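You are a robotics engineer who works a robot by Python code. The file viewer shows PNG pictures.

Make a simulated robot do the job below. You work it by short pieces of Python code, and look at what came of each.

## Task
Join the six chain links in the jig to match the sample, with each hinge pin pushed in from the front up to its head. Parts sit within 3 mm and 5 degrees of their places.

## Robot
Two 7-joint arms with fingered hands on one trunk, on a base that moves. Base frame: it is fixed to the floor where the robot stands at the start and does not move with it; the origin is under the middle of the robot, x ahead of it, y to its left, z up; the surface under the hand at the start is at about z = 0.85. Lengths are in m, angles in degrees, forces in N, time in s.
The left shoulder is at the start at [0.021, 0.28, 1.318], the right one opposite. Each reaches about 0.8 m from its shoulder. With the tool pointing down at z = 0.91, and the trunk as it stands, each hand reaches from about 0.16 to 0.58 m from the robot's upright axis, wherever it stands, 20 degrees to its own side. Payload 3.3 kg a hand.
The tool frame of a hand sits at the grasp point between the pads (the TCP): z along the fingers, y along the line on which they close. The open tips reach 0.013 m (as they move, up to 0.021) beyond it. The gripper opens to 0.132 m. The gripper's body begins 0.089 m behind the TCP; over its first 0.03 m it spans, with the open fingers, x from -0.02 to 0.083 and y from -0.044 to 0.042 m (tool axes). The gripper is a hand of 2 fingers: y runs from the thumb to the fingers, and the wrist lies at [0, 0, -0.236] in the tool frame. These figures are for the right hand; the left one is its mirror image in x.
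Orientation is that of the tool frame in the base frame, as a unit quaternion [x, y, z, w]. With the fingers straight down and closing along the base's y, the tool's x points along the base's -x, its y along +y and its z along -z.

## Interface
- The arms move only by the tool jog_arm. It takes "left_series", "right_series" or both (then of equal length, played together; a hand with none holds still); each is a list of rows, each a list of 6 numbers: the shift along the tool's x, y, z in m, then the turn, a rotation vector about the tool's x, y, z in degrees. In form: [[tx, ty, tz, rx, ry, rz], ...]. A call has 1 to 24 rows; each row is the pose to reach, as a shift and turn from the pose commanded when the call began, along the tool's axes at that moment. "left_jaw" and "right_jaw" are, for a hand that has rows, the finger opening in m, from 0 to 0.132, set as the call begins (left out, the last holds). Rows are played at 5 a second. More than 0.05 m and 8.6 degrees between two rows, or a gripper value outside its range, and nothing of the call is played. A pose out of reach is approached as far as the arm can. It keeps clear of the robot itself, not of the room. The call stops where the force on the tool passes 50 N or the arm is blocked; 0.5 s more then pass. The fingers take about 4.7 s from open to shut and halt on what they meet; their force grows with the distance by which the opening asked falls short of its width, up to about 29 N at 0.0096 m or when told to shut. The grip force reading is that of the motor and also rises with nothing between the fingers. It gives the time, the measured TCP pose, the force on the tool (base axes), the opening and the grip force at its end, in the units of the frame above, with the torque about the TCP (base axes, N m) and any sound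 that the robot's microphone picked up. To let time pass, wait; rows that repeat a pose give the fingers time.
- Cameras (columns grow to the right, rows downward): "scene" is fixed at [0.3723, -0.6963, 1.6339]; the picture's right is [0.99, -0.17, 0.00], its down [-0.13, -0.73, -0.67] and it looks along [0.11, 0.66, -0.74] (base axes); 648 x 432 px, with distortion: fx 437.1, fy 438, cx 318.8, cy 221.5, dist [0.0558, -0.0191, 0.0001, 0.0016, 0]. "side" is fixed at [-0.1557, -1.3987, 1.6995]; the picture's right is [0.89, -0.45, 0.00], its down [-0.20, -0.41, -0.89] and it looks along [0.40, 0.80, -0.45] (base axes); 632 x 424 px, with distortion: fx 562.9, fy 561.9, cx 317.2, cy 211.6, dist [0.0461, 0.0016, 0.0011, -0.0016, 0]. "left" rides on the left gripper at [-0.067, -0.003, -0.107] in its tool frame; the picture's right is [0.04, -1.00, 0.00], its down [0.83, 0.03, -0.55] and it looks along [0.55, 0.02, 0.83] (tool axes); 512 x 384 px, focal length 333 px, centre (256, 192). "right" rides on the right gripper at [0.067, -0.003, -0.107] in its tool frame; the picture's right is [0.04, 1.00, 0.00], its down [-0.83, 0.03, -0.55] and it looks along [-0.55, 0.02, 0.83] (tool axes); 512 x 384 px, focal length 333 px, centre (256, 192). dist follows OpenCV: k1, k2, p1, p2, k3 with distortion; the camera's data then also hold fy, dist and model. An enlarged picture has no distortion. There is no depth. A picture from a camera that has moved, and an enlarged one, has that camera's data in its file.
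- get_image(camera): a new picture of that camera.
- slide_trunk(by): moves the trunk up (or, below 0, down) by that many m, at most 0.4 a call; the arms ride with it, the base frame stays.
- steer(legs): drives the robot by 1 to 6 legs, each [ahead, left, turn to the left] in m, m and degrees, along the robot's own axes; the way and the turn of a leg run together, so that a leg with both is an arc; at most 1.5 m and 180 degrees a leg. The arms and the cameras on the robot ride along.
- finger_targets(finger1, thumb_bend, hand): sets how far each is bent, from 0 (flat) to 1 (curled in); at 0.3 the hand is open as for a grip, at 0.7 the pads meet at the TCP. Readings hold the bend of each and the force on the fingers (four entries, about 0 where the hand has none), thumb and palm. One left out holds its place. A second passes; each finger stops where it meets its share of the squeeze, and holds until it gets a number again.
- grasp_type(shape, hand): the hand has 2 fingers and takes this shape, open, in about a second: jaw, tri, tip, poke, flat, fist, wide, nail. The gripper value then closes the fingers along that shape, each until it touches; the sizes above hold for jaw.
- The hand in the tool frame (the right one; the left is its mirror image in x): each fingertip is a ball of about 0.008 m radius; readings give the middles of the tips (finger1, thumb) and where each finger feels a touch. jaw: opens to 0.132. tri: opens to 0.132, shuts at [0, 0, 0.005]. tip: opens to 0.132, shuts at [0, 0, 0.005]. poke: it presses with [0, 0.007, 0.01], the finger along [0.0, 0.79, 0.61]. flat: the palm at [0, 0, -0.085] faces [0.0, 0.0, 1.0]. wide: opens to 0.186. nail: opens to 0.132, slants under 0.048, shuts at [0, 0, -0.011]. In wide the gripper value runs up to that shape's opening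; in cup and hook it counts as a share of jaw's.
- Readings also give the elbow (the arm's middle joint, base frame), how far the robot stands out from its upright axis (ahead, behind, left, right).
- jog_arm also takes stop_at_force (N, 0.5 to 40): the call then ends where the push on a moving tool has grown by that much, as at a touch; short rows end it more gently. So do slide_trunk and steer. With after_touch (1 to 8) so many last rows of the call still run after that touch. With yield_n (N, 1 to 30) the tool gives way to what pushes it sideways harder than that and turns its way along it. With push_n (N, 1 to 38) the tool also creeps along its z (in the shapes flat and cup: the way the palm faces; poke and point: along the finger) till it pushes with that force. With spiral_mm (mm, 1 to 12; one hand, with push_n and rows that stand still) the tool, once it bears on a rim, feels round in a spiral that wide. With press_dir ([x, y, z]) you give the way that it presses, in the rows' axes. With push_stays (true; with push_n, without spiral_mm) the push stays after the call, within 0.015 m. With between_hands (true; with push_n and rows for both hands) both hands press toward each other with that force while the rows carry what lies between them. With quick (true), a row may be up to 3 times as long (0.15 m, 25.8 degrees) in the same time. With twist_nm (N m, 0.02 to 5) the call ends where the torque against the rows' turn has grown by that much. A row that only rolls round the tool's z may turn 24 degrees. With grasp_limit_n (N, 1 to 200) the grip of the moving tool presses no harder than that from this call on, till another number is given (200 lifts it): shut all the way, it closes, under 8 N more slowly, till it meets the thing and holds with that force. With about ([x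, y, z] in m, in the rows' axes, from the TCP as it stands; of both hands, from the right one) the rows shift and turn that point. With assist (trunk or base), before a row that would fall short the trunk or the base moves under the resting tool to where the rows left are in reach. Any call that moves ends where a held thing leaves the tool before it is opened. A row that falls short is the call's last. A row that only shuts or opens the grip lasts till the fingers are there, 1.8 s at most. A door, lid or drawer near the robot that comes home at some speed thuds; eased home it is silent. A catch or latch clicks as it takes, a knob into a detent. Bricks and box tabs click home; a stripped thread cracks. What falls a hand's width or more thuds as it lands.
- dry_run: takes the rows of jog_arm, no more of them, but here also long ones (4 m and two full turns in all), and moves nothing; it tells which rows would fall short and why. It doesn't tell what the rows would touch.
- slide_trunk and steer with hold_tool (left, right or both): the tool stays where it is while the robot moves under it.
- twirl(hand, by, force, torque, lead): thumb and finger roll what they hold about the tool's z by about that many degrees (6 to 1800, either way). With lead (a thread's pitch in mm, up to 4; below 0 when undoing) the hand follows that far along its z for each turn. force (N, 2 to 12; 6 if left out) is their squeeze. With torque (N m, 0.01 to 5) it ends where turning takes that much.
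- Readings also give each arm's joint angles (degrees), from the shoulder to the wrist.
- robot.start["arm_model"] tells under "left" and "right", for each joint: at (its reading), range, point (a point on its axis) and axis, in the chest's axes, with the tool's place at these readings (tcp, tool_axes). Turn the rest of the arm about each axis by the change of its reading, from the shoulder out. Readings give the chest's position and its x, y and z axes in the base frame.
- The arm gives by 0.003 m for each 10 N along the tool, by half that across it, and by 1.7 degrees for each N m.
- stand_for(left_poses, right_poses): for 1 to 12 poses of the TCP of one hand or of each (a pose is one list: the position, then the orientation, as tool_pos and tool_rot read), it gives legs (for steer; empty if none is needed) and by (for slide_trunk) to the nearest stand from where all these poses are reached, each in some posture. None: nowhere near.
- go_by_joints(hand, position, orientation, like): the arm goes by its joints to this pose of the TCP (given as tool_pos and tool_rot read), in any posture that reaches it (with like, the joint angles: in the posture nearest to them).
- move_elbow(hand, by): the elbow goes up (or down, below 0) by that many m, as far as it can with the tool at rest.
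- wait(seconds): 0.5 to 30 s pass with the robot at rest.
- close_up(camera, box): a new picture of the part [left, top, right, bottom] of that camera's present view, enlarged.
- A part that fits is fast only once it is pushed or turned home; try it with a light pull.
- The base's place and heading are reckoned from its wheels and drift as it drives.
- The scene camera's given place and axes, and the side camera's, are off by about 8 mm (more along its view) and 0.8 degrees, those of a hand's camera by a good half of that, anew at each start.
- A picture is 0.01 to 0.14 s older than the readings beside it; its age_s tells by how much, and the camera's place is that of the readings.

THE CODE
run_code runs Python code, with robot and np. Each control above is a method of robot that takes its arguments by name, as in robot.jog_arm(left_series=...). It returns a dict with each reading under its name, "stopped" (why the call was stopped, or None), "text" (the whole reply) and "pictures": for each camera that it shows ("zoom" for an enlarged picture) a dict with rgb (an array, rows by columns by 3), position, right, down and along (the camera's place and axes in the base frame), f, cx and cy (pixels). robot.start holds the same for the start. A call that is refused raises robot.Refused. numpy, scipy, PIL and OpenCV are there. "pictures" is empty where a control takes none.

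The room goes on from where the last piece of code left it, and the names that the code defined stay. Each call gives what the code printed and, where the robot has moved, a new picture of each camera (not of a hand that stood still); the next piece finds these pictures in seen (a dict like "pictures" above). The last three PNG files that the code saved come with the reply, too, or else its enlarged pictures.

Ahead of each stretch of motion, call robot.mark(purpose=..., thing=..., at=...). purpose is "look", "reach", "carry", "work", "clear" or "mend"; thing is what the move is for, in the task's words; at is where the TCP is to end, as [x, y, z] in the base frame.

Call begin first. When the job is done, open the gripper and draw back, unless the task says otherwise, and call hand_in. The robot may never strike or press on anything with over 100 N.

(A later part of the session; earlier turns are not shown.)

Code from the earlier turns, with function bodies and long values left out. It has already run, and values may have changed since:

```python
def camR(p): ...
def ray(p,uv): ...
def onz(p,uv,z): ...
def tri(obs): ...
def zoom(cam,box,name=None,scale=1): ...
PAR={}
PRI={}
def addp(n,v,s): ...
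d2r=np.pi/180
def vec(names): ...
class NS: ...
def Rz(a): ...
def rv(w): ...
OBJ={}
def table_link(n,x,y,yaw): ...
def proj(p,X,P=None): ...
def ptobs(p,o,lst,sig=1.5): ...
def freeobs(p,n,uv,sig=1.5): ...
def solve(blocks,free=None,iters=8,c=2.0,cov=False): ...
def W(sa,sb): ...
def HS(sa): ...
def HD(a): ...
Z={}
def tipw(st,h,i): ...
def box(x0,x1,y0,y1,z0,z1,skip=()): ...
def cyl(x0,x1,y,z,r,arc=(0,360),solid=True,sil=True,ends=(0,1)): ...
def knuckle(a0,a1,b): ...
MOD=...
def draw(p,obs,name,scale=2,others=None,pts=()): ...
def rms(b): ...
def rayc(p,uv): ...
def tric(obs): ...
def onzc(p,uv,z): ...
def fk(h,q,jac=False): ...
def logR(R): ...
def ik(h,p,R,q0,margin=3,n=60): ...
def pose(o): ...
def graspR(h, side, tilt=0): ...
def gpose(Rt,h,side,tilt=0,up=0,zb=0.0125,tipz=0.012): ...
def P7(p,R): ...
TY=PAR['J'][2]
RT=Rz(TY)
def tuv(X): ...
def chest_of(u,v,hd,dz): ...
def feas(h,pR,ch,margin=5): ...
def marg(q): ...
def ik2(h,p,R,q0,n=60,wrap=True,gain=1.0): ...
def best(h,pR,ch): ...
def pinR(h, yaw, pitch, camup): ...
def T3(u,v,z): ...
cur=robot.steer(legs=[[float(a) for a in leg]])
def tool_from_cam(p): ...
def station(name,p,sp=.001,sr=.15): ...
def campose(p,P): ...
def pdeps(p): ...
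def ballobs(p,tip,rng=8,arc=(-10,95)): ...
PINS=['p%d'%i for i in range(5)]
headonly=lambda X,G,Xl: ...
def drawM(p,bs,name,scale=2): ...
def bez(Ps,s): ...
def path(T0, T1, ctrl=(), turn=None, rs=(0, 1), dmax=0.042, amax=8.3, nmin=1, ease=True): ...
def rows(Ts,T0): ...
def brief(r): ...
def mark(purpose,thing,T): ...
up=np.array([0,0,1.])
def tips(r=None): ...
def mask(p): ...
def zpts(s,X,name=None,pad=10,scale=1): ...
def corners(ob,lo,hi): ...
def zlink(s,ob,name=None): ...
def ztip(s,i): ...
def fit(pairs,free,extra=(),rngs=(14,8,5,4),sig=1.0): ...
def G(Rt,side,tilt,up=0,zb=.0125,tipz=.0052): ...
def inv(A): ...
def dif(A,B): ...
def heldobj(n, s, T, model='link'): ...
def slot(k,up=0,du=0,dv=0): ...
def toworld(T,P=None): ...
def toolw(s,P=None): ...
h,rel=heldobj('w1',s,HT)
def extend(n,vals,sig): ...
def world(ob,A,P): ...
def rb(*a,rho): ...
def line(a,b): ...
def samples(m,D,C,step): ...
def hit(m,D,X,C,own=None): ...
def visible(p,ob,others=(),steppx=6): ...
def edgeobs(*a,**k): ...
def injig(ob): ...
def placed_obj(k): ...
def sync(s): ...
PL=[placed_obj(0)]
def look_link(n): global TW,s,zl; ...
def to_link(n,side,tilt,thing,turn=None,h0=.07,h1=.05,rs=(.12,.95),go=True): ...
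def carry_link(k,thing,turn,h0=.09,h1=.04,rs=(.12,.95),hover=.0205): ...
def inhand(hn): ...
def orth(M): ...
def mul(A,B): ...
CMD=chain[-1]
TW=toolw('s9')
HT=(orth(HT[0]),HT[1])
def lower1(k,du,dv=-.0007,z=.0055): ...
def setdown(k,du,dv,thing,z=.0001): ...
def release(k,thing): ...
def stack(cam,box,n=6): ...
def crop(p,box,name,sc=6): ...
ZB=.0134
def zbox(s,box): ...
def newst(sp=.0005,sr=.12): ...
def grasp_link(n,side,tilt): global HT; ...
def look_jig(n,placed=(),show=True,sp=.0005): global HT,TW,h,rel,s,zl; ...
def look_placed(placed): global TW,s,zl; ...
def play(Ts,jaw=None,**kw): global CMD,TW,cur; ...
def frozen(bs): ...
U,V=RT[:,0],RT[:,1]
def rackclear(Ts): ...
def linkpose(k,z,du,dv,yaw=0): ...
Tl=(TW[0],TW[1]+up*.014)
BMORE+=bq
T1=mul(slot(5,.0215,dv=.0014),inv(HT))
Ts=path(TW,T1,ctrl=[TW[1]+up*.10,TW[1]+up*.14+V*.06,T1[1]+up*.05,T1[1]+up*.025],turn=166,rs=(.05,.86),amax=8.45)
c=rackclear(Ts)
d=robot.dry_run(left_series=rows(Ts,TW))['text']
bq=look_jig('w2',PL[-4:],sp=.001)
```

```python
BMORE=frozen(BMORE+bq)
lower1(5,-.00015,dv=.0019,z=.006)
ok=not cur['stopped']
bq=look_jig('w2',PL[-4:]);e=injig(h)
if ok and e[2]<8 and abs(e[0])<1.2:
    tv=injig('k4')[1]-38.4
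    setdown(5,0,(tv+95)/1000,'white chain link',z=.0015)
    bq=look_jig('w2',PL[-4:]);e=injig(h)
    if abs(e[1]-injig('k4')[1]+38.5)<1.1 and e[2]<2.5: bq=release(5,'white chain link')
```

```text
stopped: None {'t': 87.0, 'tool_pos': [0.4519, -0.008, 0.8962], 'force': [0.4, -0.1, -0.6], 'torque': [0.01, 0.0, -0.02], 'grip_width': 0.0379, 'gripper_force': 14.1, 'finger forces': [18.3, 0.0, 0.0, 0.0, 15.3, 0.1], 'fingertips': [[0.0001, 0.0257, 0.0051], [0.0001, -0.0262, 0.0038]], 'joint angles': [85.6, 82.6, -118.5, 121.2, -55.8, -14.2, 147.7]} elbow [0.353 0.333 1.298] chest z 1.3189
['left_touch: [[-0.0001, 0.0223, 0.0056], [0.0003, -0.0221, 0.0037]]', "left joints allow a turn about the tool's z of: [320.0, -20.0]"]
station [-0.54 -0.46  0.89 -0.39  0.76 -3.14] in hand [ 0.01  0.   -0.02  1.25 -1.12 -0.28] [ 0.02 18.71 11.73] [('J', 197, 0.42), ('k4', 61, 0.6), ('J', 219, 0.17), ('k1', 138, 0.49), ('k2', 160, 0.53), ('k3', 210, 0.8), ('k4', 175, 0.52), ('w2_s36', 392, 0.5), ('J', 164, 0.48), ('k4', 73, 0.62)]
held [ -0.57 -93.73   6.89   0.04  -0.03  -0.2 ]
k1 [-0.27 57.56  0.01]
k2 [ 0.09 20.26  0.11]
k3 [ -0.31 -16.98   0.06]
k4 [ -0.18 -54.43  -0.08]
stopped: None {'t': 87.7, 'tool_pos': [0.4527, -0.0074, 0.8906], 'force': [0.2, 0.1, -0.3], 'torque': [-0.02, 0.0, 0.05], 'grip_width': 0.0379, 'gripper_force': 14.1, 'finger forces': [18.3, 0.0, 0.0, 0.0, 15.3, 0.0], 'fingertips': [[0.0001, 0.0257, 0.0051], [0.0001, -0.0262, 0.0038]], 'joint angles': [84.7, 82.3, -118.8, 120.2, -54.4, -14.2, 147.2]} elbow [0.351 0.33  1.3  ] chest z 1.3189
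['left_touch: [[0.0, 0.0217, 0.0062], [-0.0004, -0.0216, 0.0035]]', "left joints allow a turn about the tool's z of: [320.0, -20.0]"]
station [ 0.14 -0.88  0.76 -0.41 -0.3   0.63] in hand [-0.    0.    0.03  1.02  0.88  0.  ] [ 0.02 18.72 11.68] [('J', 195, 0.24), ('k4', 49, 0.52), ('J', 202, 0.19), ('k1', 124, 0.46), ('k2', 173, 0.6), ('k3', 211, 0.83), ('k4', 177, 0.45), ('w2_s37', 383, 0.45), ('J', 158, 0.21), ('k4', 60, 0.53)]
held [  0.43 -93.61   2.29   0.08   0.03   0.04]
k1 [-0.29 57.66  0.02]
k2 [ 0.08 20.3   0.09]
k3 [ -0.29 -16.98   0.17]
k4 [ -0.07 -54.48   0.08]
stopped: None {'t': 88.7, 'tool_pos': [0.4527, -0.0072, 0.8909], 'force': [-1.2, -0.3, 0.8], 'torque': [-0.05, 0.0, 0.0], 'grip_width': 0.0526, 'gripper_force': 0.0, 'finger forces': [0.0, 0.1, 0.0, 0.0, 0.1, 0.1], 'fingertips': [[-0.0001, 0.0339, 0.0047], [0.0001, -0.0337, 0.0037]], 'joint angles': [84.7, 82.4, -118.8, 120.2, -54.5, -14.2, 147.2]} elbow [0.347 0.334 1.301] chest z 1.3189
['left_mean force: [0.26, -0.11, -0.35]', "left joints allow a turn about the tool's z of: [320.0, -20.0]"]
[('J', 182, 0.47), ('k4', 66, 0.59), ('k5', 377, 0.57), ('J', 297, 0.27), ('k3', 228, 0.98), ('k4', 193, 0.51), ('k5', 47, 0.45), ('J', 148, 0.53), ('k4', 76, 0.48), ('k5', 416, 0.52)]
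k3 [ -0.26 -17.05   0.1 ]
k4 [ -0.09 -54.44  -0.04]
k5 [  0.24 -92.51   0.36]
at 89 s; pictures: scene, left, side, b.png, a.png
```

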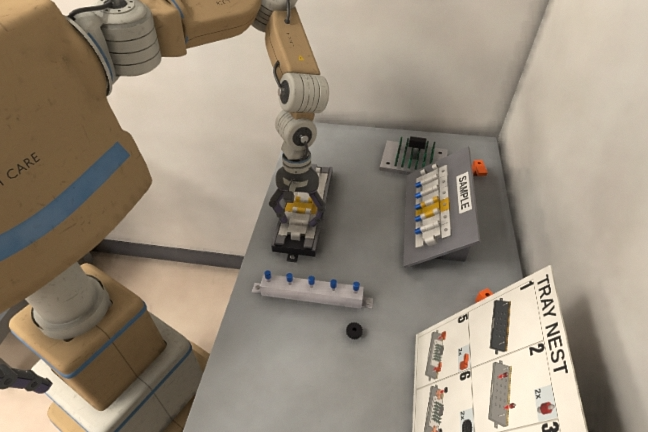

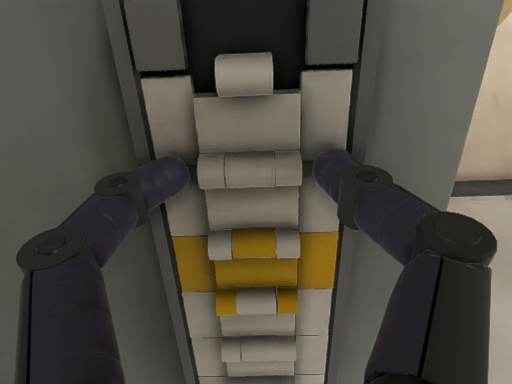

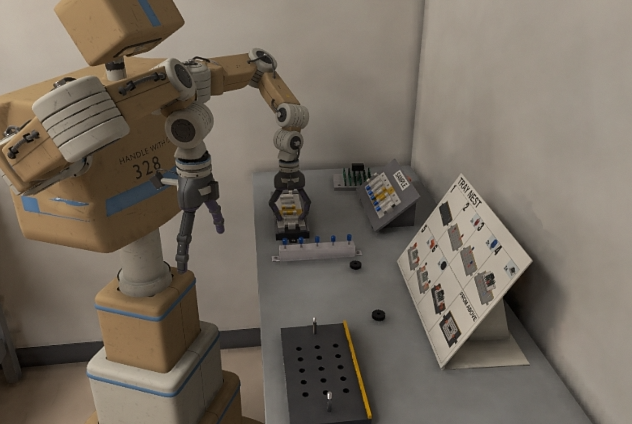

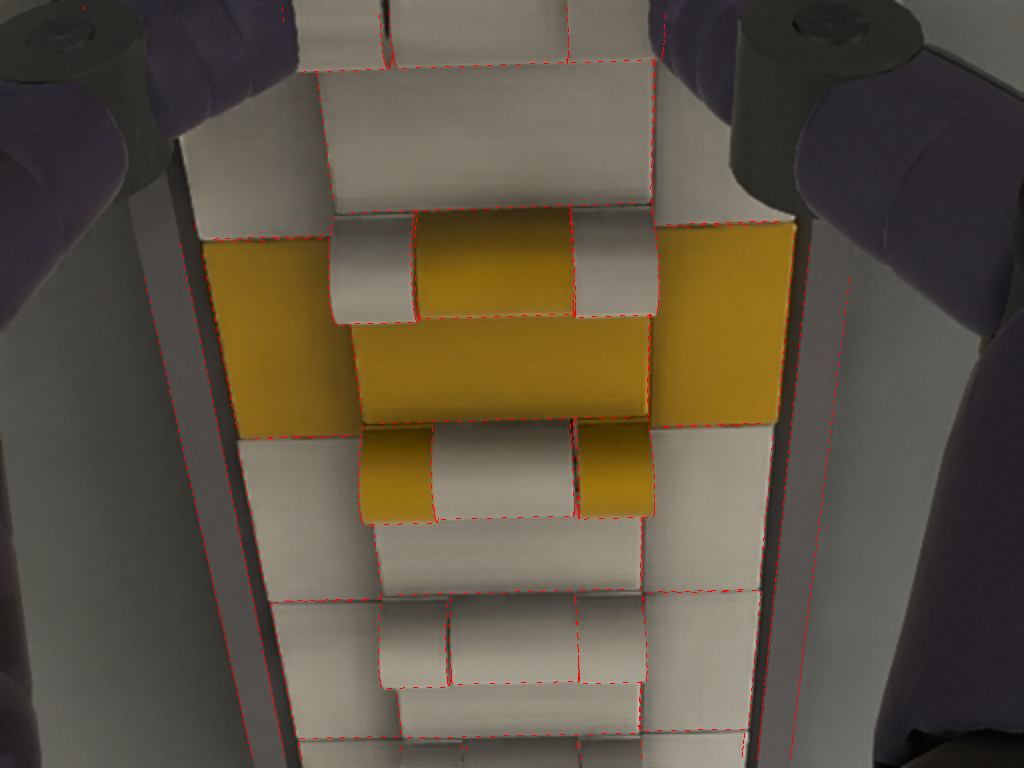

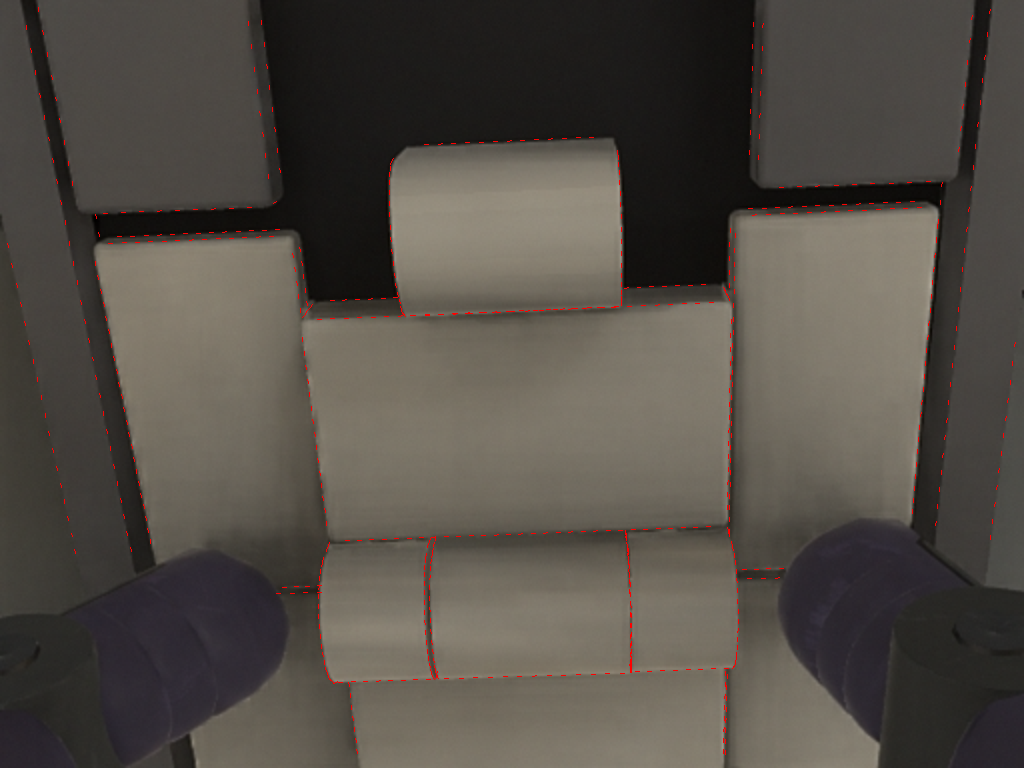

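```python
PP=22.;GA=.008;GO=.003   # pick pitch; grip point: GA up the head, GO short of the pin's axis
def pinpick(i,yaw,back=0,upw=0):
    R=pinR('left',yaw,PP,1);d=RT@Rz(yaw*d2r)@np.array([1.,0,0]);c=pose('p%d'%i)[1]+up*(GA+upw)-d*(GO+back);return R,c-R[:,2]*.0048
def hinge(k):   # frame of the pin when home in hinge k (between links k-1 and k)
    R,t=pose('k%d'%k);return pose('J')[0],t+R@np.array([-.021,.019,.0113])
def pinins(k,out=0,upw=0):
    R=pinR('left',0,90-PP,-1);c=hinge(k)[1]-U*(GA+out)+up*(GO+upw);return R,c-R[:,2]*.0048
def dry(Ts,shift=np.zeros(3)):
    return robot.dry_run(left_series=rows([(R,p+shift) for R,p in Ts],TW))['text']
for dz in (.08,.12):
  for yaw in (-40,-60,-80):
    for i,k in ((0,1),(4,5)):
        seq=[pinpick(i,yaw,.02,.01),pinpick(i,yaw),pinpick(i,yaw,0,.05),pinins(k,.05,.03),pinins(k,.05),pinins(k),pinins(k,.0,.04),pinpick(min(i+1,4),yaw,.02,.01)]
        print(dz,yaw,i,k,dry(seq,-up*dz).split('\nleft fingertips')[0])
    ch=chest_of(.0426,-.1449,-25,dz)
    for T in (pinpick(0,yaw),pinpick(4,yaw)):
        b=best('left',(T[1],T[0]),ch);print('   ',int(b[0]),None if b[1] is None else (b[1].round(),b[2]))
```

```text
0.08 -40 0 1 every row is in reach
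0.08 -40 4 5 every row is in reach
    39 (array([-27.,  39., -51.,  97.,  42.,   7., 117.]), array([0.166, 0.292, 1.175]))
    50 (array([-10.,  34., -24.,  81.,   5.,   7., 121.]), array([0.228, 0.25 , 1.15 ]))
0.08 -60 0 1 every row is in reach
0.08 -60 4 5 every row is in reach
    48 (array([-17.,  53., -57.,  93.,  30.,  17., 124.]), array([0.231, 0.317, 1.206]))
    51 (array([  1.,  42., -26.,  66., -17.,  27., 117.]), array([0.284, 0.256, 1.171]))
0.08 -80 0 1 every row is in reach
0.08 -80 4 5 every row is in reach
    53 (array([ -9.,  57., -51.,  85.,   3.,  33., 118.]), array([0.268, 0.316, 1.219]))
    22 (array([ 30.,  43., -71.,  38.,  -5.,  57., 130.]), array([0.367, 0.213, 1.202]))
0.12 -40 0 1 every row is in reach
0.12 -40 4 5 every row is in reach
    40 (array([-25.,  32., -47.,  85.,  38.,  14., 119.]), array([0.154, 0.266, 1.196]))
    52 (array([ -6.,  29., -25.,  68.,   5.,  15., 119.]), array([0.234, 0.222, 1.176]))
0.12 -60 0 1 every row is in reach
0.12 -60 4 5 every row is in reach
    48 (array([-18.,  44., -50.,  81.,  23.,  25., 121.]), array([0.211, 0.293, 1.219]))
    35 (array([ 10.,  38., -42.,  50.,  -6.,  36., 122.]), array([0.304, 0.226, 1.203]))
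0.12 -80 0 1 every row is in reach
0.12 -80 4 5 left hand would fall short: row 1, 2, 8 (row 1: the arm is stretched; short by 0.009 m and 2.0 degrees; the last pose is in reach with the trunk moved by -0.1 m; with assist the robot looks for a place from which the rows are in reach)
    57 (array([ -7.,  49., -50.,  72.,  -3.,  40., 112.]), array([0.26 , 0.29 , 1.228]))
    -99 None
at 89 s; pictures: scene, side
```

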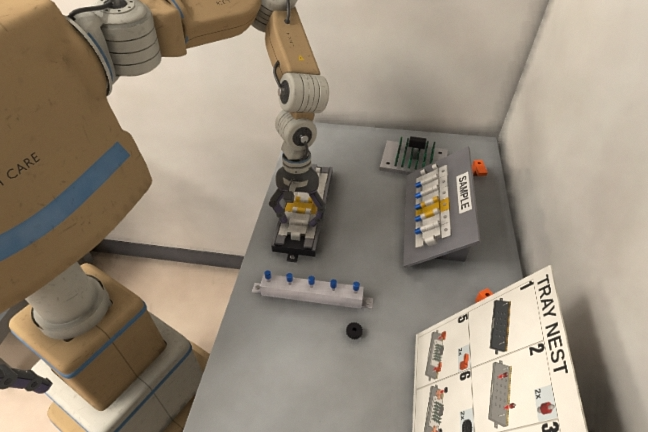

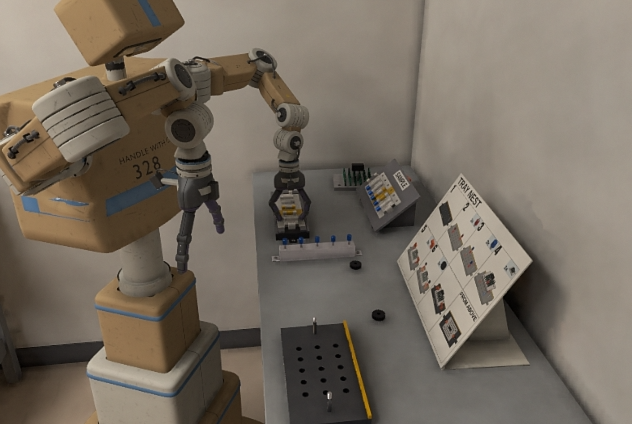

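```python
mark('clear','white chain link',(TW[0],TW[1]+up*.1))
p0_=np.array(cur['left_tool_pos']);c0=cur['chest position'][2]
cur=robot.slide_trunk(by=0.10);brief(cur);print(np.array(cur['left_tool_pos'])-p0_,cur['chest position'][2]-c0)
TW=(TW[0],TW[1]+up*.1);CMD=(CMD[0],CMD[1]+up*.1)
s=newst(sp=.001);al=('J',)+tuple(PL)
za=zbox(s,[150,0,350,130]);zb=zbox(s,[160,110,350,270])
prs=[(z,ob,al) for z in (za,zb) for ob in al]
fit([p for p in prs if p[1] in ('J','k3','k4','k5')],[s],rngs=(12,8,5))
for ob in PL: PRI[ob]=(PAR[ob].copy(),np.array([.0005,.0005,.006]))
bq,sd=fit(prs,[s]+PL,rngs=(4,3),sig=.7);TW=toolw(s);print((PAR[s]-PRI[s][0])*1000,[(b['name'][1],len(b['M']),rms(b)) for b in bq])
for ob in PL: print(ob,injig(ob)[[0,1,5]])
draw(za,al,'a.png');draw(zb,al,'b.png');Z['s_chain']=zoom('scene',[255,155,363,265],'c.png',2)
```

```text
stopped: None {'t': 90.5, 'tool_pos': [0.4535, -0.0058, 0.9914], 'force': [0.5, 0.3, -0.2], 'torque': [-0.02, -0.02, 0.01], 'grip_width': 0.0526, 'gripper_force': 0.1, 'finger forces': [0.1, 0.1, 0.1, 0.0, 0.0, 0.0], 'fingertips': [[-0.0001, 0.0339, 0.0047], [-0.0001, -0.0359, 0.0042]], 'joint angles': [43.9, 82.6, -73.7, 119.2, -60.9, -15.6, 145.6]} elbow [0.341 0.335 1.38 ] chest z 1.4189
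[0.0008 0.0014 0.1005] 0.10000000000000009
[ 0.1825 -0.7731 -1.7456  1.0437 -0.3691 -0.3355] [('J', 319, 0.46), ('k4', 157, 0.6), ('k5', 361, 0.66), ('J', 336, 0.3), ('k1', 107, 0.46), ('k2', 204, 0.56), ('k3', 237, 0.81), ('k4', 219, 0.59), ('k5', 39, 0.63)]
k0 [-0.29 95.06 -0.05]
k1 [-0.3  57.77  0.06]
k2 [ 0.1  20.39  0.09]
k3 [ -0.32 -17.03   0.08]
k4 [ -0.13 -54.52   0.08]
k5 [  0.21 -92.6    0.38]
at 90 s; pictures: scene, right, left, side, a.png, b.png, c.png
```

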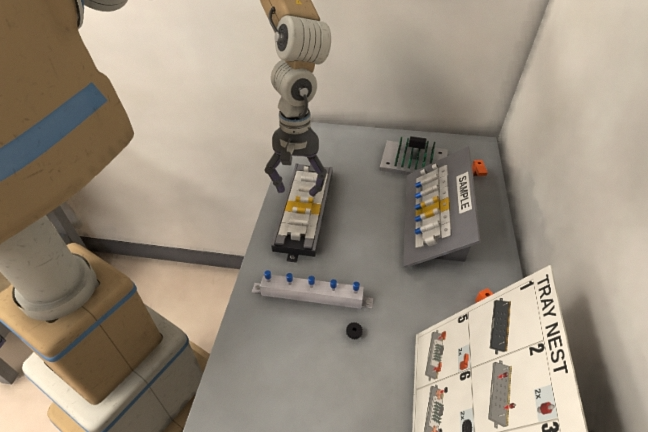

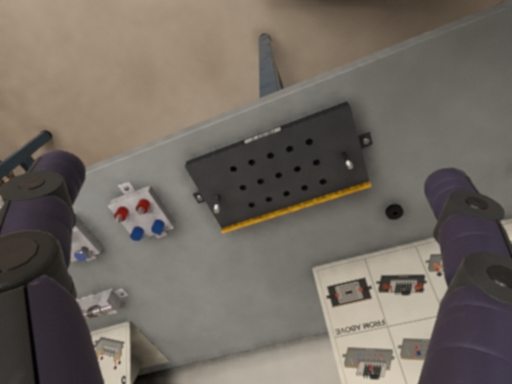

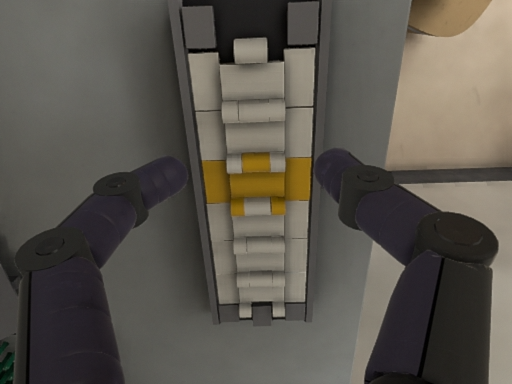

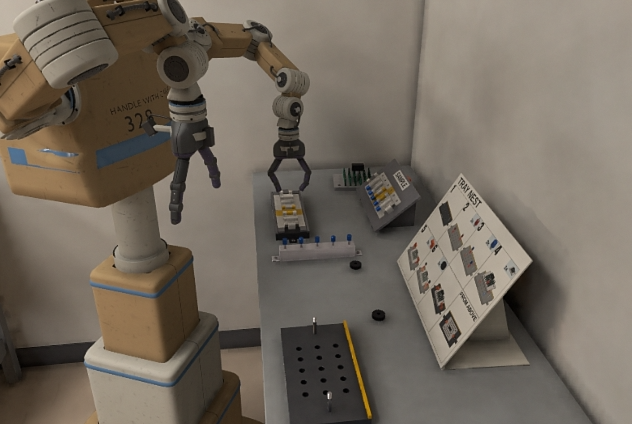

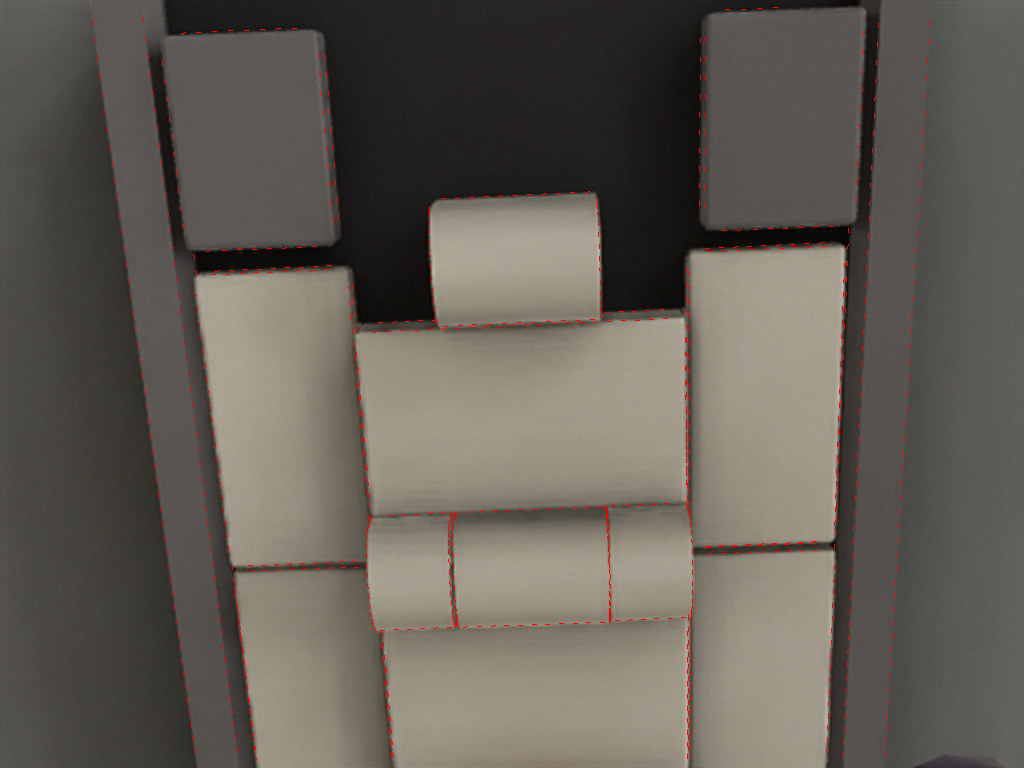

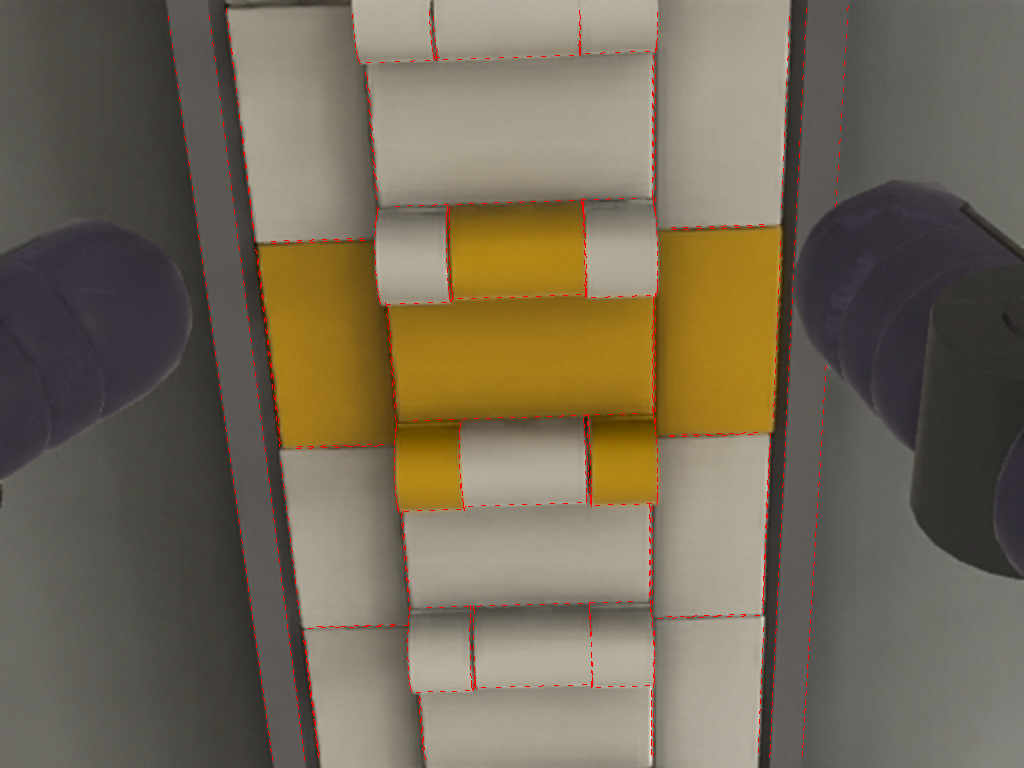

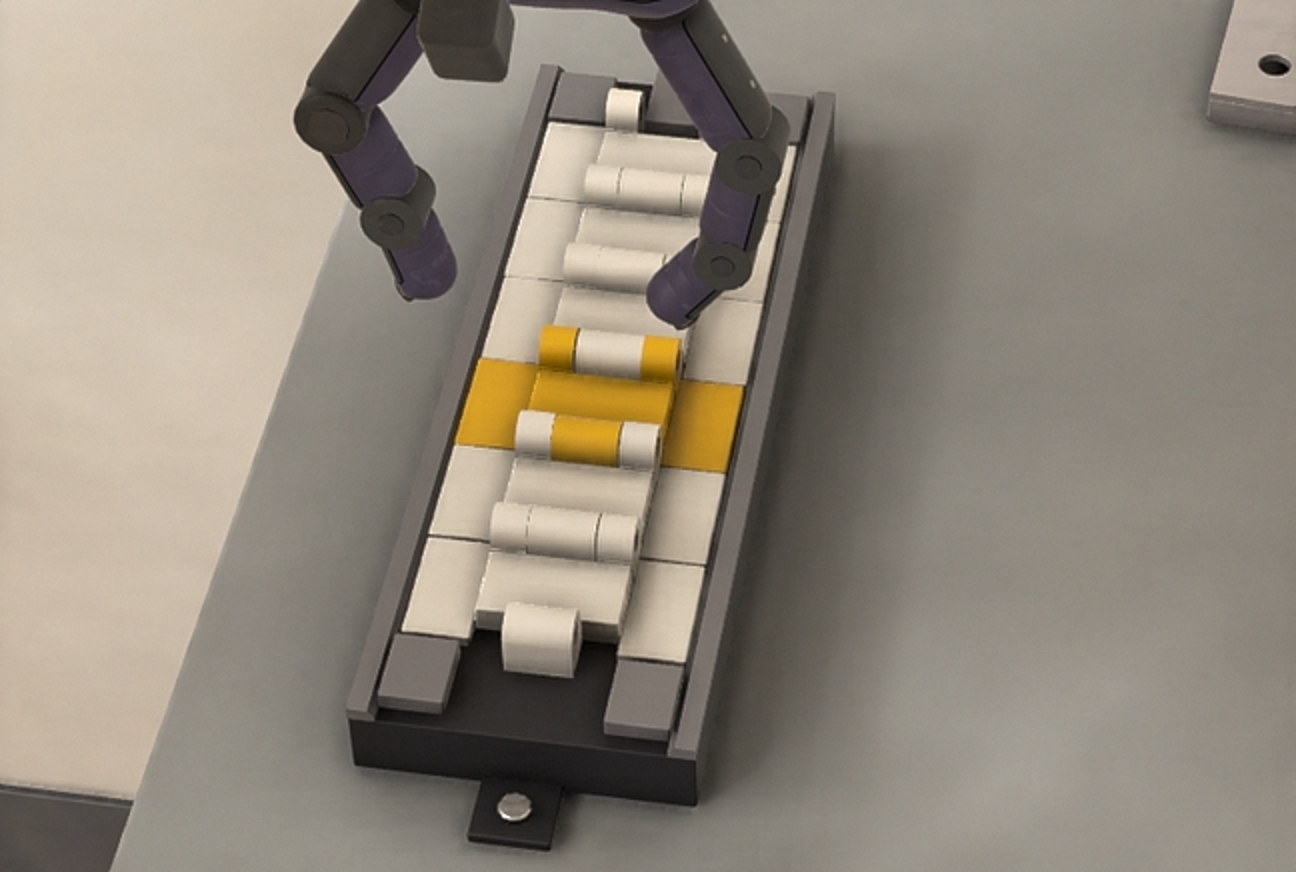

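```python
BMORE=frozen(BMORE+bq)
RN=['L','W','H','rho'];rk=NS(vec(RN));addp('rack',[.106,.015,.034,.001],[.002,.002,.003,.0004])
MOD['rack']=[rb(-rk.L,rk.L,-rk.W,rk.W,0*rk.H,rk.H,rho=rk.rho)]
addp('RK',list(PAR['p2'][:2])+[TY],[.003,.003,.01]);OBJ['RK']=('rack',lambda P:(Rz(P['RK'][2]),np.array([*P['RK'][:2],P['zt'][0]])),['RK','zt'])
alp=('RK',)+tuple(PINS)
z28=[b['p'] for b in BMORE if b['p'].get('st')=='s28'][1]
OLDP=[(Z[z],ob,alp) for z in ('s_rack','r_rack','d_near','A_pins') for ob in alp]+[(z28,ob,alp) for ob in alp]
BPIN,sd=fit(OLDP,['RK','rack','pin']+PINS,rngs=(8,5,3,3),sig=.7)
for n in ['RK','rack','pin']+PINS: print(n,PAR[n])
draw(z28,alp,'b.png')
YAW=[-85,-80,-72,-65,-58]
T1=pinpick(0,YAW[0],.013,.001)
Ts=path(TW,T1,ctrl=[T1[1]-T1[0][:,2]*.05+up*.015],rs=(0,.92));print(len(Ts));d=dry(Ts+[pinpick(0,YAW[0])]);print(d);assert d.startswith('every row')
mark('reach','hinge pin',pinpick(0,YAW[0]));play(Ts,jaw=.024)
s=newst(sp=.001,sr=.15);zp=zpts(s,corners('p0',(-.015,-.016,-.016),(.018,.016,.016)));draw(zp,alp,'a.png');draw(Z[s],alp,'c.png')
```

```text
RK [ 0.4529 -0.1884 -0.3383]
rack [0.1051 0.0163 0.0344 0.0013]
pin [ 0.0064  0.0138  0.0031  0.041  -0.    ]
p0 [ 0.3681 -0.1587  0.899   0.0034 -0.0037]
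p1 [ 0.4105 -0.1737  0.8992 -0.0026 -0.0012]
p2 [ 0.4528 -0.1886  0.8992 -0.0014  0.0022]
p3 [ 0.4948 -0.2044  0.8987  0.0134 -0.0149]
p4 [ 0.5379 -0.2182  0.8988 -0.0006 -0.0034]
9
every row is in reach
left fingertips at the last pose, as now bent (base frame): [[0.402, -0.162, 0.907], [0.335, -0.144, 0.907]]
stopped: None {'t': 92.8, 'tool_pos': [0.3727, -0.1372, 0.9112], 'force': [-0.4, 0.0, 0.7], 'torque': [0.01, 0.01, 0.0], 'grip_width': 0.0244, 'gripper_force': 0.0, 'finger forces': [0.0, 0.1, 0.0, 0.0, 0.1, 0.0], 'fingertips': [[0.0, 0.0201, 0.0043], [-0.0001, -0.0218, 0.0056]], 'joint angles': [8.8, 57.8, -80.7, 74.1, 20.4, 41.6, 129.3]} elbow [0.304 0.294 1.242] chest z 1.4187
["left joints allow a turn about the tool's z of: [340.0, -110.0]"]
at 93 s; pictures: scene, left, side, b.png, a.png, c.png
```

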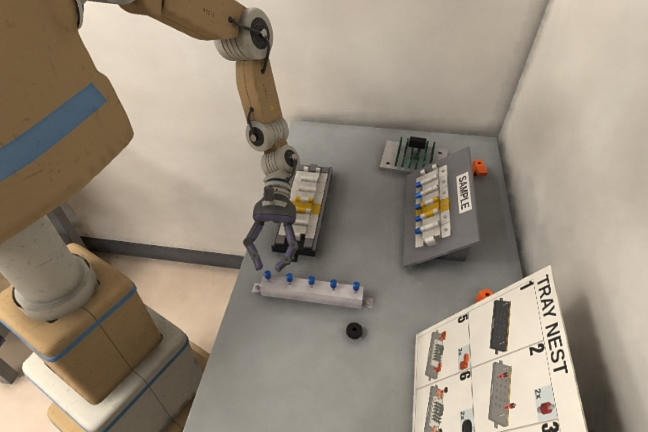

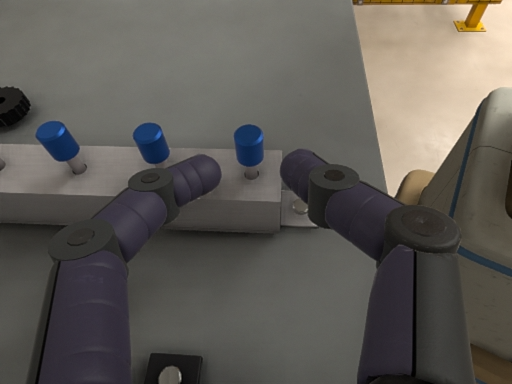

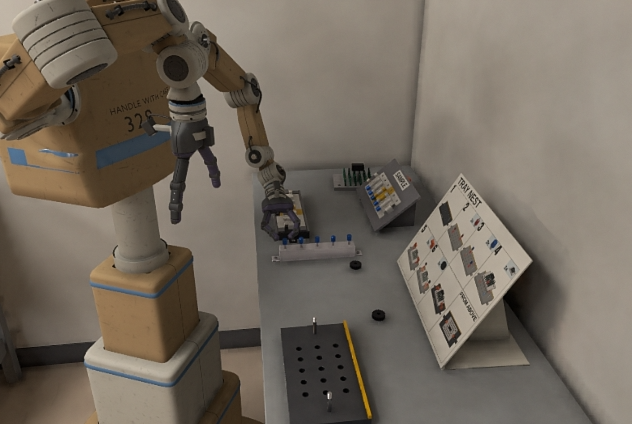

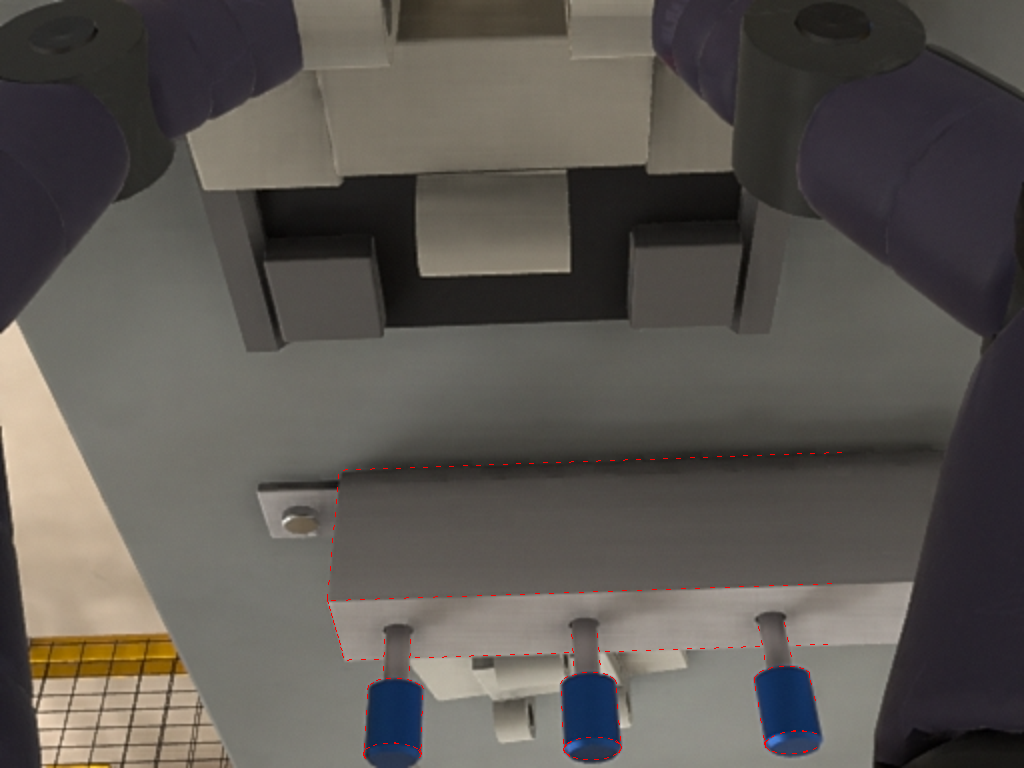

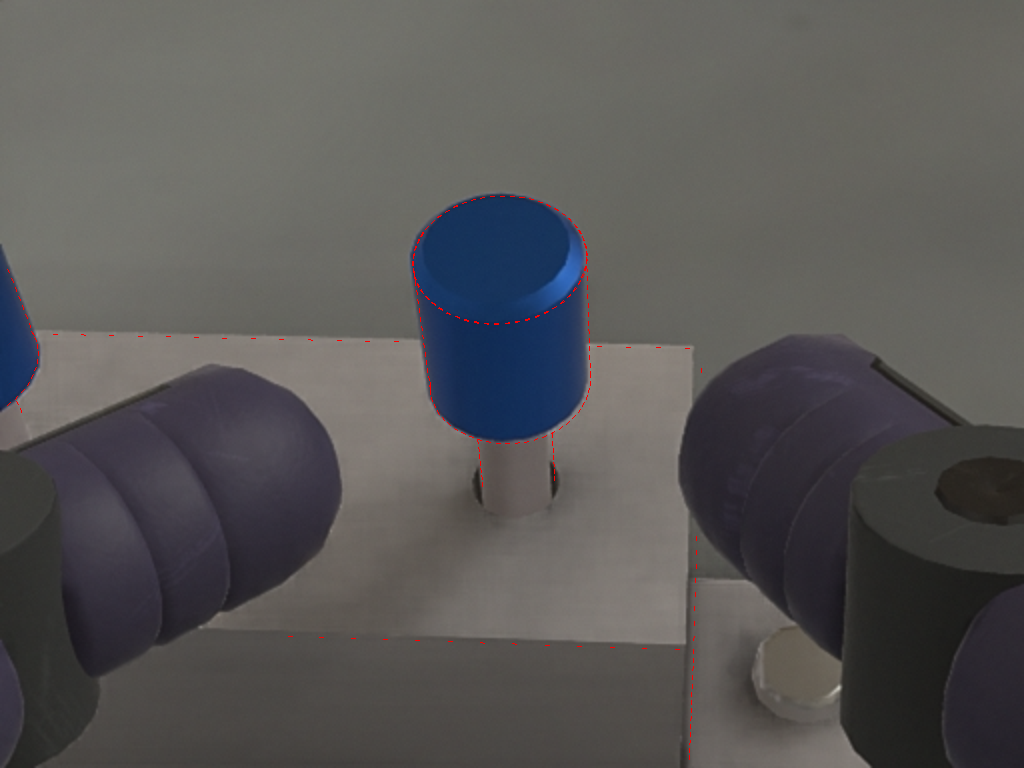

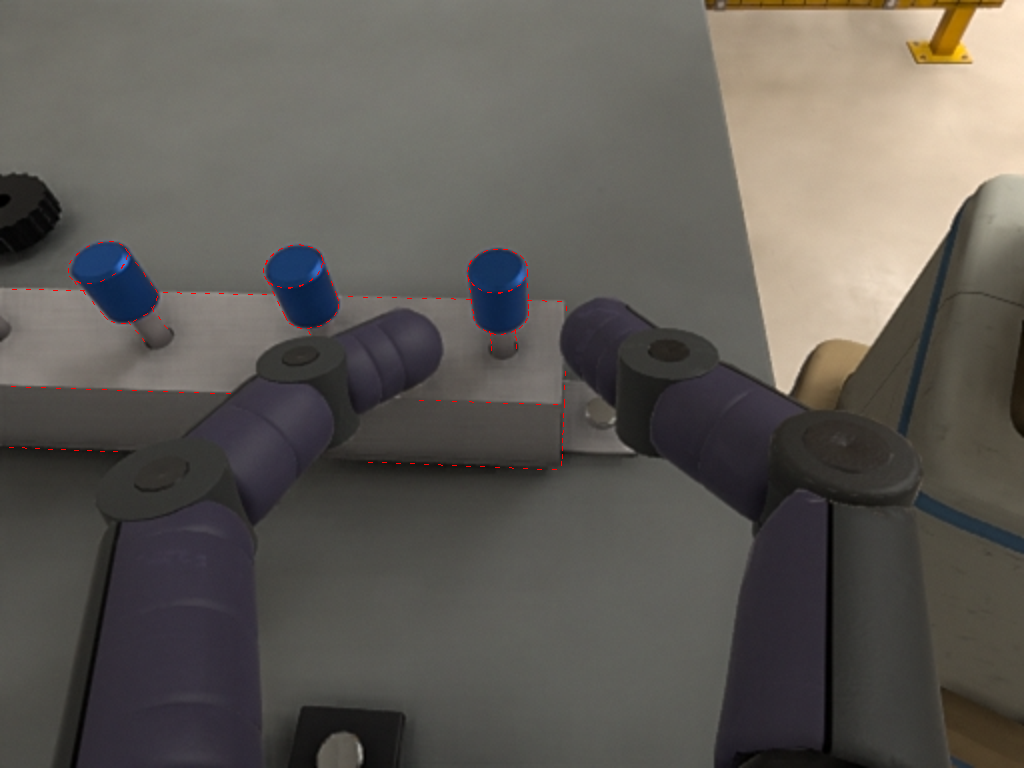

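```python
PAR['pin'][:]=[.0064,.015,.003,.044,.0012];PRI['pin']=(PAR['pin'].copy(),np.array([.0002,.0005,.0002,.002,.0002]));PAR['rack'][3]=.0002;PRI['rack'][0][3]=.0002;PRI['rack'][1][3]=.00005
zq=zbox(s,[0,100,300,250])
for n in PINS: PRI[n]=(np.r_[PAR[n][:2],.899,0,0],np.array([.001,.001,.0002,.012,.012]))
NEW=[(z,ob,alp) for z in (zp,zq) for ob in alp]
fit(NEW,[s],rngs=(8,5))
BPIN,sd=fit(NEW+OLDP,[s,'RK','rack','pin']+PINS,rngs=(5,3,3),sig=.7)
for n in [s,'RK','rack','pin']+PINS: print(n,PAR[n]*1000,sd[n]*1000)
print((PAR[s]-PRI[s][0])*1000,[(b['name'],len(b['M']),rms(b)) for b in BPIN[:8]])
t1,t2=ztip(s,0),ztip(s,1);bb2=[ballobs(t1,tips()[0],14,arc=(-30,100)),ballobs(t2,tips()[1],14,arc=(-30,100))]
for b in bb2: print(np.round(b['fn'](PAR)*.3,2))
draw(zp,alp,'a.png');TW=toolw(s);print(dif(TW,T1))
```

```text
s40 [ 1.8536 -1.5812 -2.1436  2.5833 -0.7445  2.4471] [0.0767 0.1513 0.1716 1.857  1.6312 1.3873]
RK [ 453.014  -188.4081 -338.1046] [0.062  0.0474 0.6742]
rack [104.9882  15.9091  34.1457   0.2267] [0.0643 0.0452 0.0806 0.0493]
pin [ 6.4109 14.8175  2.9604 44.0035  0.9037] [0.0185 0.0714 0.0488 2.     0.0354]
p0 [ 368.1926 -158.5913  899.0146    6.3693   -3.7584] [0.0578 0.0952 0.0898 5.9791 3.2111]
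p1 [ 410.5301 -173.5045  899.0482    5.7774   -4.2461] [0.059  0.1061 0.0837 7.5095 4.9861]
p2 [ 452.9352 -188.4241  899.1048    5.3905   -3.057 ] [0.0708 0.1055 0.0883 7.1463 5.0905]
p3 [ 494.6839 -204.478   898.8994    7.265    -6.8017] [0.1047 0.1568 0.1539 9.5769 7.6464]
p4 [ 537.8835 -218.2882  898.9004    0.1819   -1.691 ] [0.1173 0.1582 0.1561 9.5007 8.3027]
[ 0.0049  1.1653  0.9393  3.2005  0.7921 -0.1891] [(('left', 'RK'), 52, 0.68), (('left', 'p0'), 159, 0.66), (('left', 'p1'), 20, 0.3), (('left', 'RK'), 126, 0.41), (('left', 'p0'), 96, 0.57), (('left', 'p1'), 84, 0.45), (('left', 'p2'), 82, 0.45), (('scene', 'RK'), 246, 0.37)]
[ 0.39  0.31  0.35  0.39  0.47  0.47  0.47  0.35  0.31  0.27  0.27  0.27  0.23  0.2   0.12  0.08  0.08  0.08  0.12  0.08 -0.   -0.08 -0.04 -0.
  0.15  0.19  0.19  0.31  0.46  0.31]
[0.93 0.58 0.66 0.66 0.66 0.62 0.54 0.46 0.43 0.39 0.35 0.39 0.39 0.39 0.97 0.23 0.23 0.15 0.15 0.19 0.12 0.12 0.15 0.23 0.34 0.53 0.69 0.65 0.68
 0.76]
[-0.38  1.1   0.94  0.16  0.1  -0.01]
at 93 s; pictures: a.png
```

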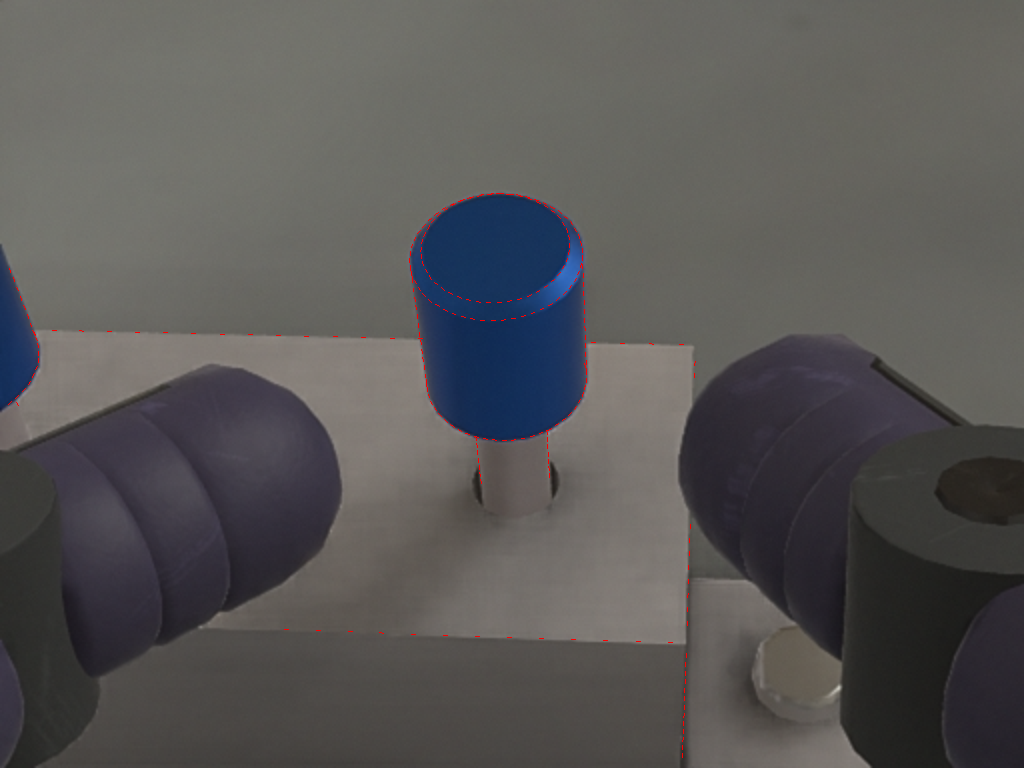

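```python
GO=.0023
def pin_inhand(T):
    R,t=inv(T);c=R@[0,0,.0048]+t;ax=T[0][:,0];Rn=pinR('left',0,90-PP,-1);a=RT.T@Rn@ax;cc=RT.T@Rn@(T[0]@c)
    return dict(grip_uvz=(cc*1000).round(2),yaw=round(np.arctan2(a[1],a[0])/d2r,2),pitch_up=round(np.arcsin(a[2])/d2r,2))
def grasp_pin(i):
    global s,h,rel,HT,TW,zp
    play(path(TW,pinpick(i,YAW[i]),dmax=.007),stop_at_force=5);assert not cur['stopped']
    play([TW],jaw=0,grasp_limit_n=18)
    n='p%d'%i;s=newst();zp=zpts(s,corners(n,(-.015,-.016,-.016),(.018,.016,.016)));zq=zbox(s,[0,100,512,300]);rest=('RK',)+tuple(PINS[i+1:])
    h,rel=heldobj(n,s,mul(inv(TW),pose(n)),'pin');PRI[h]=(np.zeros(6),np.array([.0007]*3+[1e-4,.015,.015]))
    b,sd=fit([(z,ob,rest+(h,)) for z in (zp,zq) for ob in rest],[s],rngs=(8,5,3));TW=toolw(s)
    PAR[h][:3]=pose(n)[0].T@(pose(n)[1]-pose(h)[1])
    b2,sd=fit([(zp,h,rest)],[h],rngs=(10,6,4,3),sig=.7);HT=rel(PAR)
    print('station',((PAR[s]-PRI[s][0])*1000).round(2),'moved',dif(pose(h),pose(n)),pin_inhand(HT),[(x['name'][1],len(x['M']),rms(x)) for x in b+b2])
    draw(zp,rest+(h,),'a.png')
grasp_pin(0)
```

```text
stopped: None {'t': 93.9, 'tool_pos': [0.3706, -0.1517, 0.908], 'force': [0.3, 0.5, -0.6], 'torque': [-0.02, -0.02, -0.02], 'grip_width': 0.0244, 'gripper_force': 0.1, 'finger forces': [0.0, 0.0, 0.0, 0.1, 0.0, 0.1], 'fingertips': [[0.0, 0.0201, 0.0043], [-0.0001, -0.0218, 0.0056]], 'joint angles': [10.0, 56.5, -80.9, 74.7, 19.2, 39.5, 128.4]} elbow [0.303 0.291 1.238] chest z 1.4187
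["left joints allow a turn about the tool's z of: [330.0, -110.0]"]
stopped: None {'t': 95.4, 'tool_pos': [0.3707, -0.1516, 0.908], 'force': [-1.1, -0.8, 0.3], 'torque': [-0.01, 0.05, 0.0], 'grip_width': 0.0092, 'gripper_force': 18.1, 'finger forces': [15.1, 0.1, 0.0, 0.0, 14.8, 0.0], 'fingertips': [[0.0, 0.0114, 0.0045], [-0.0001, -0.011, 0.004]], 'joint angles': [10.0, 56.5, -80.9, 74.7, 19.2, 39.5, 128.4]} elbow [0.303 0.291 1.238] chest z 1.4187
['left_mean force: [0.02, 0.13, 0.2]', 'left_touch: [[-0.0005, 0.0066, 0.0044], [0.0001, -0.0051, 0.0038]]', "left joints allow a turn about the tool's z of: [330.0, -110.0]"]
station [ 0.34 -0.44 -0.09  0.44 -1.42 -0.81] moved [ 1.21  0.37  0.09  0.43  1.49 -0.03] {'grip_uvz': array([-7.82,  0.79,  1.7 ]), 'yaw': np.float64(1.4), 'pitch_up': np.float64(0.92)} [('RK', 32, 1.32), ('p1', 5, 0.73), ('RK', 62, 0.28), ('p1', 44, 0.38), ('p2', 49, 0.42), ('p0_s41', 123, 0.82)]
at 95 s; pictures: scene, left, side, a.png
```

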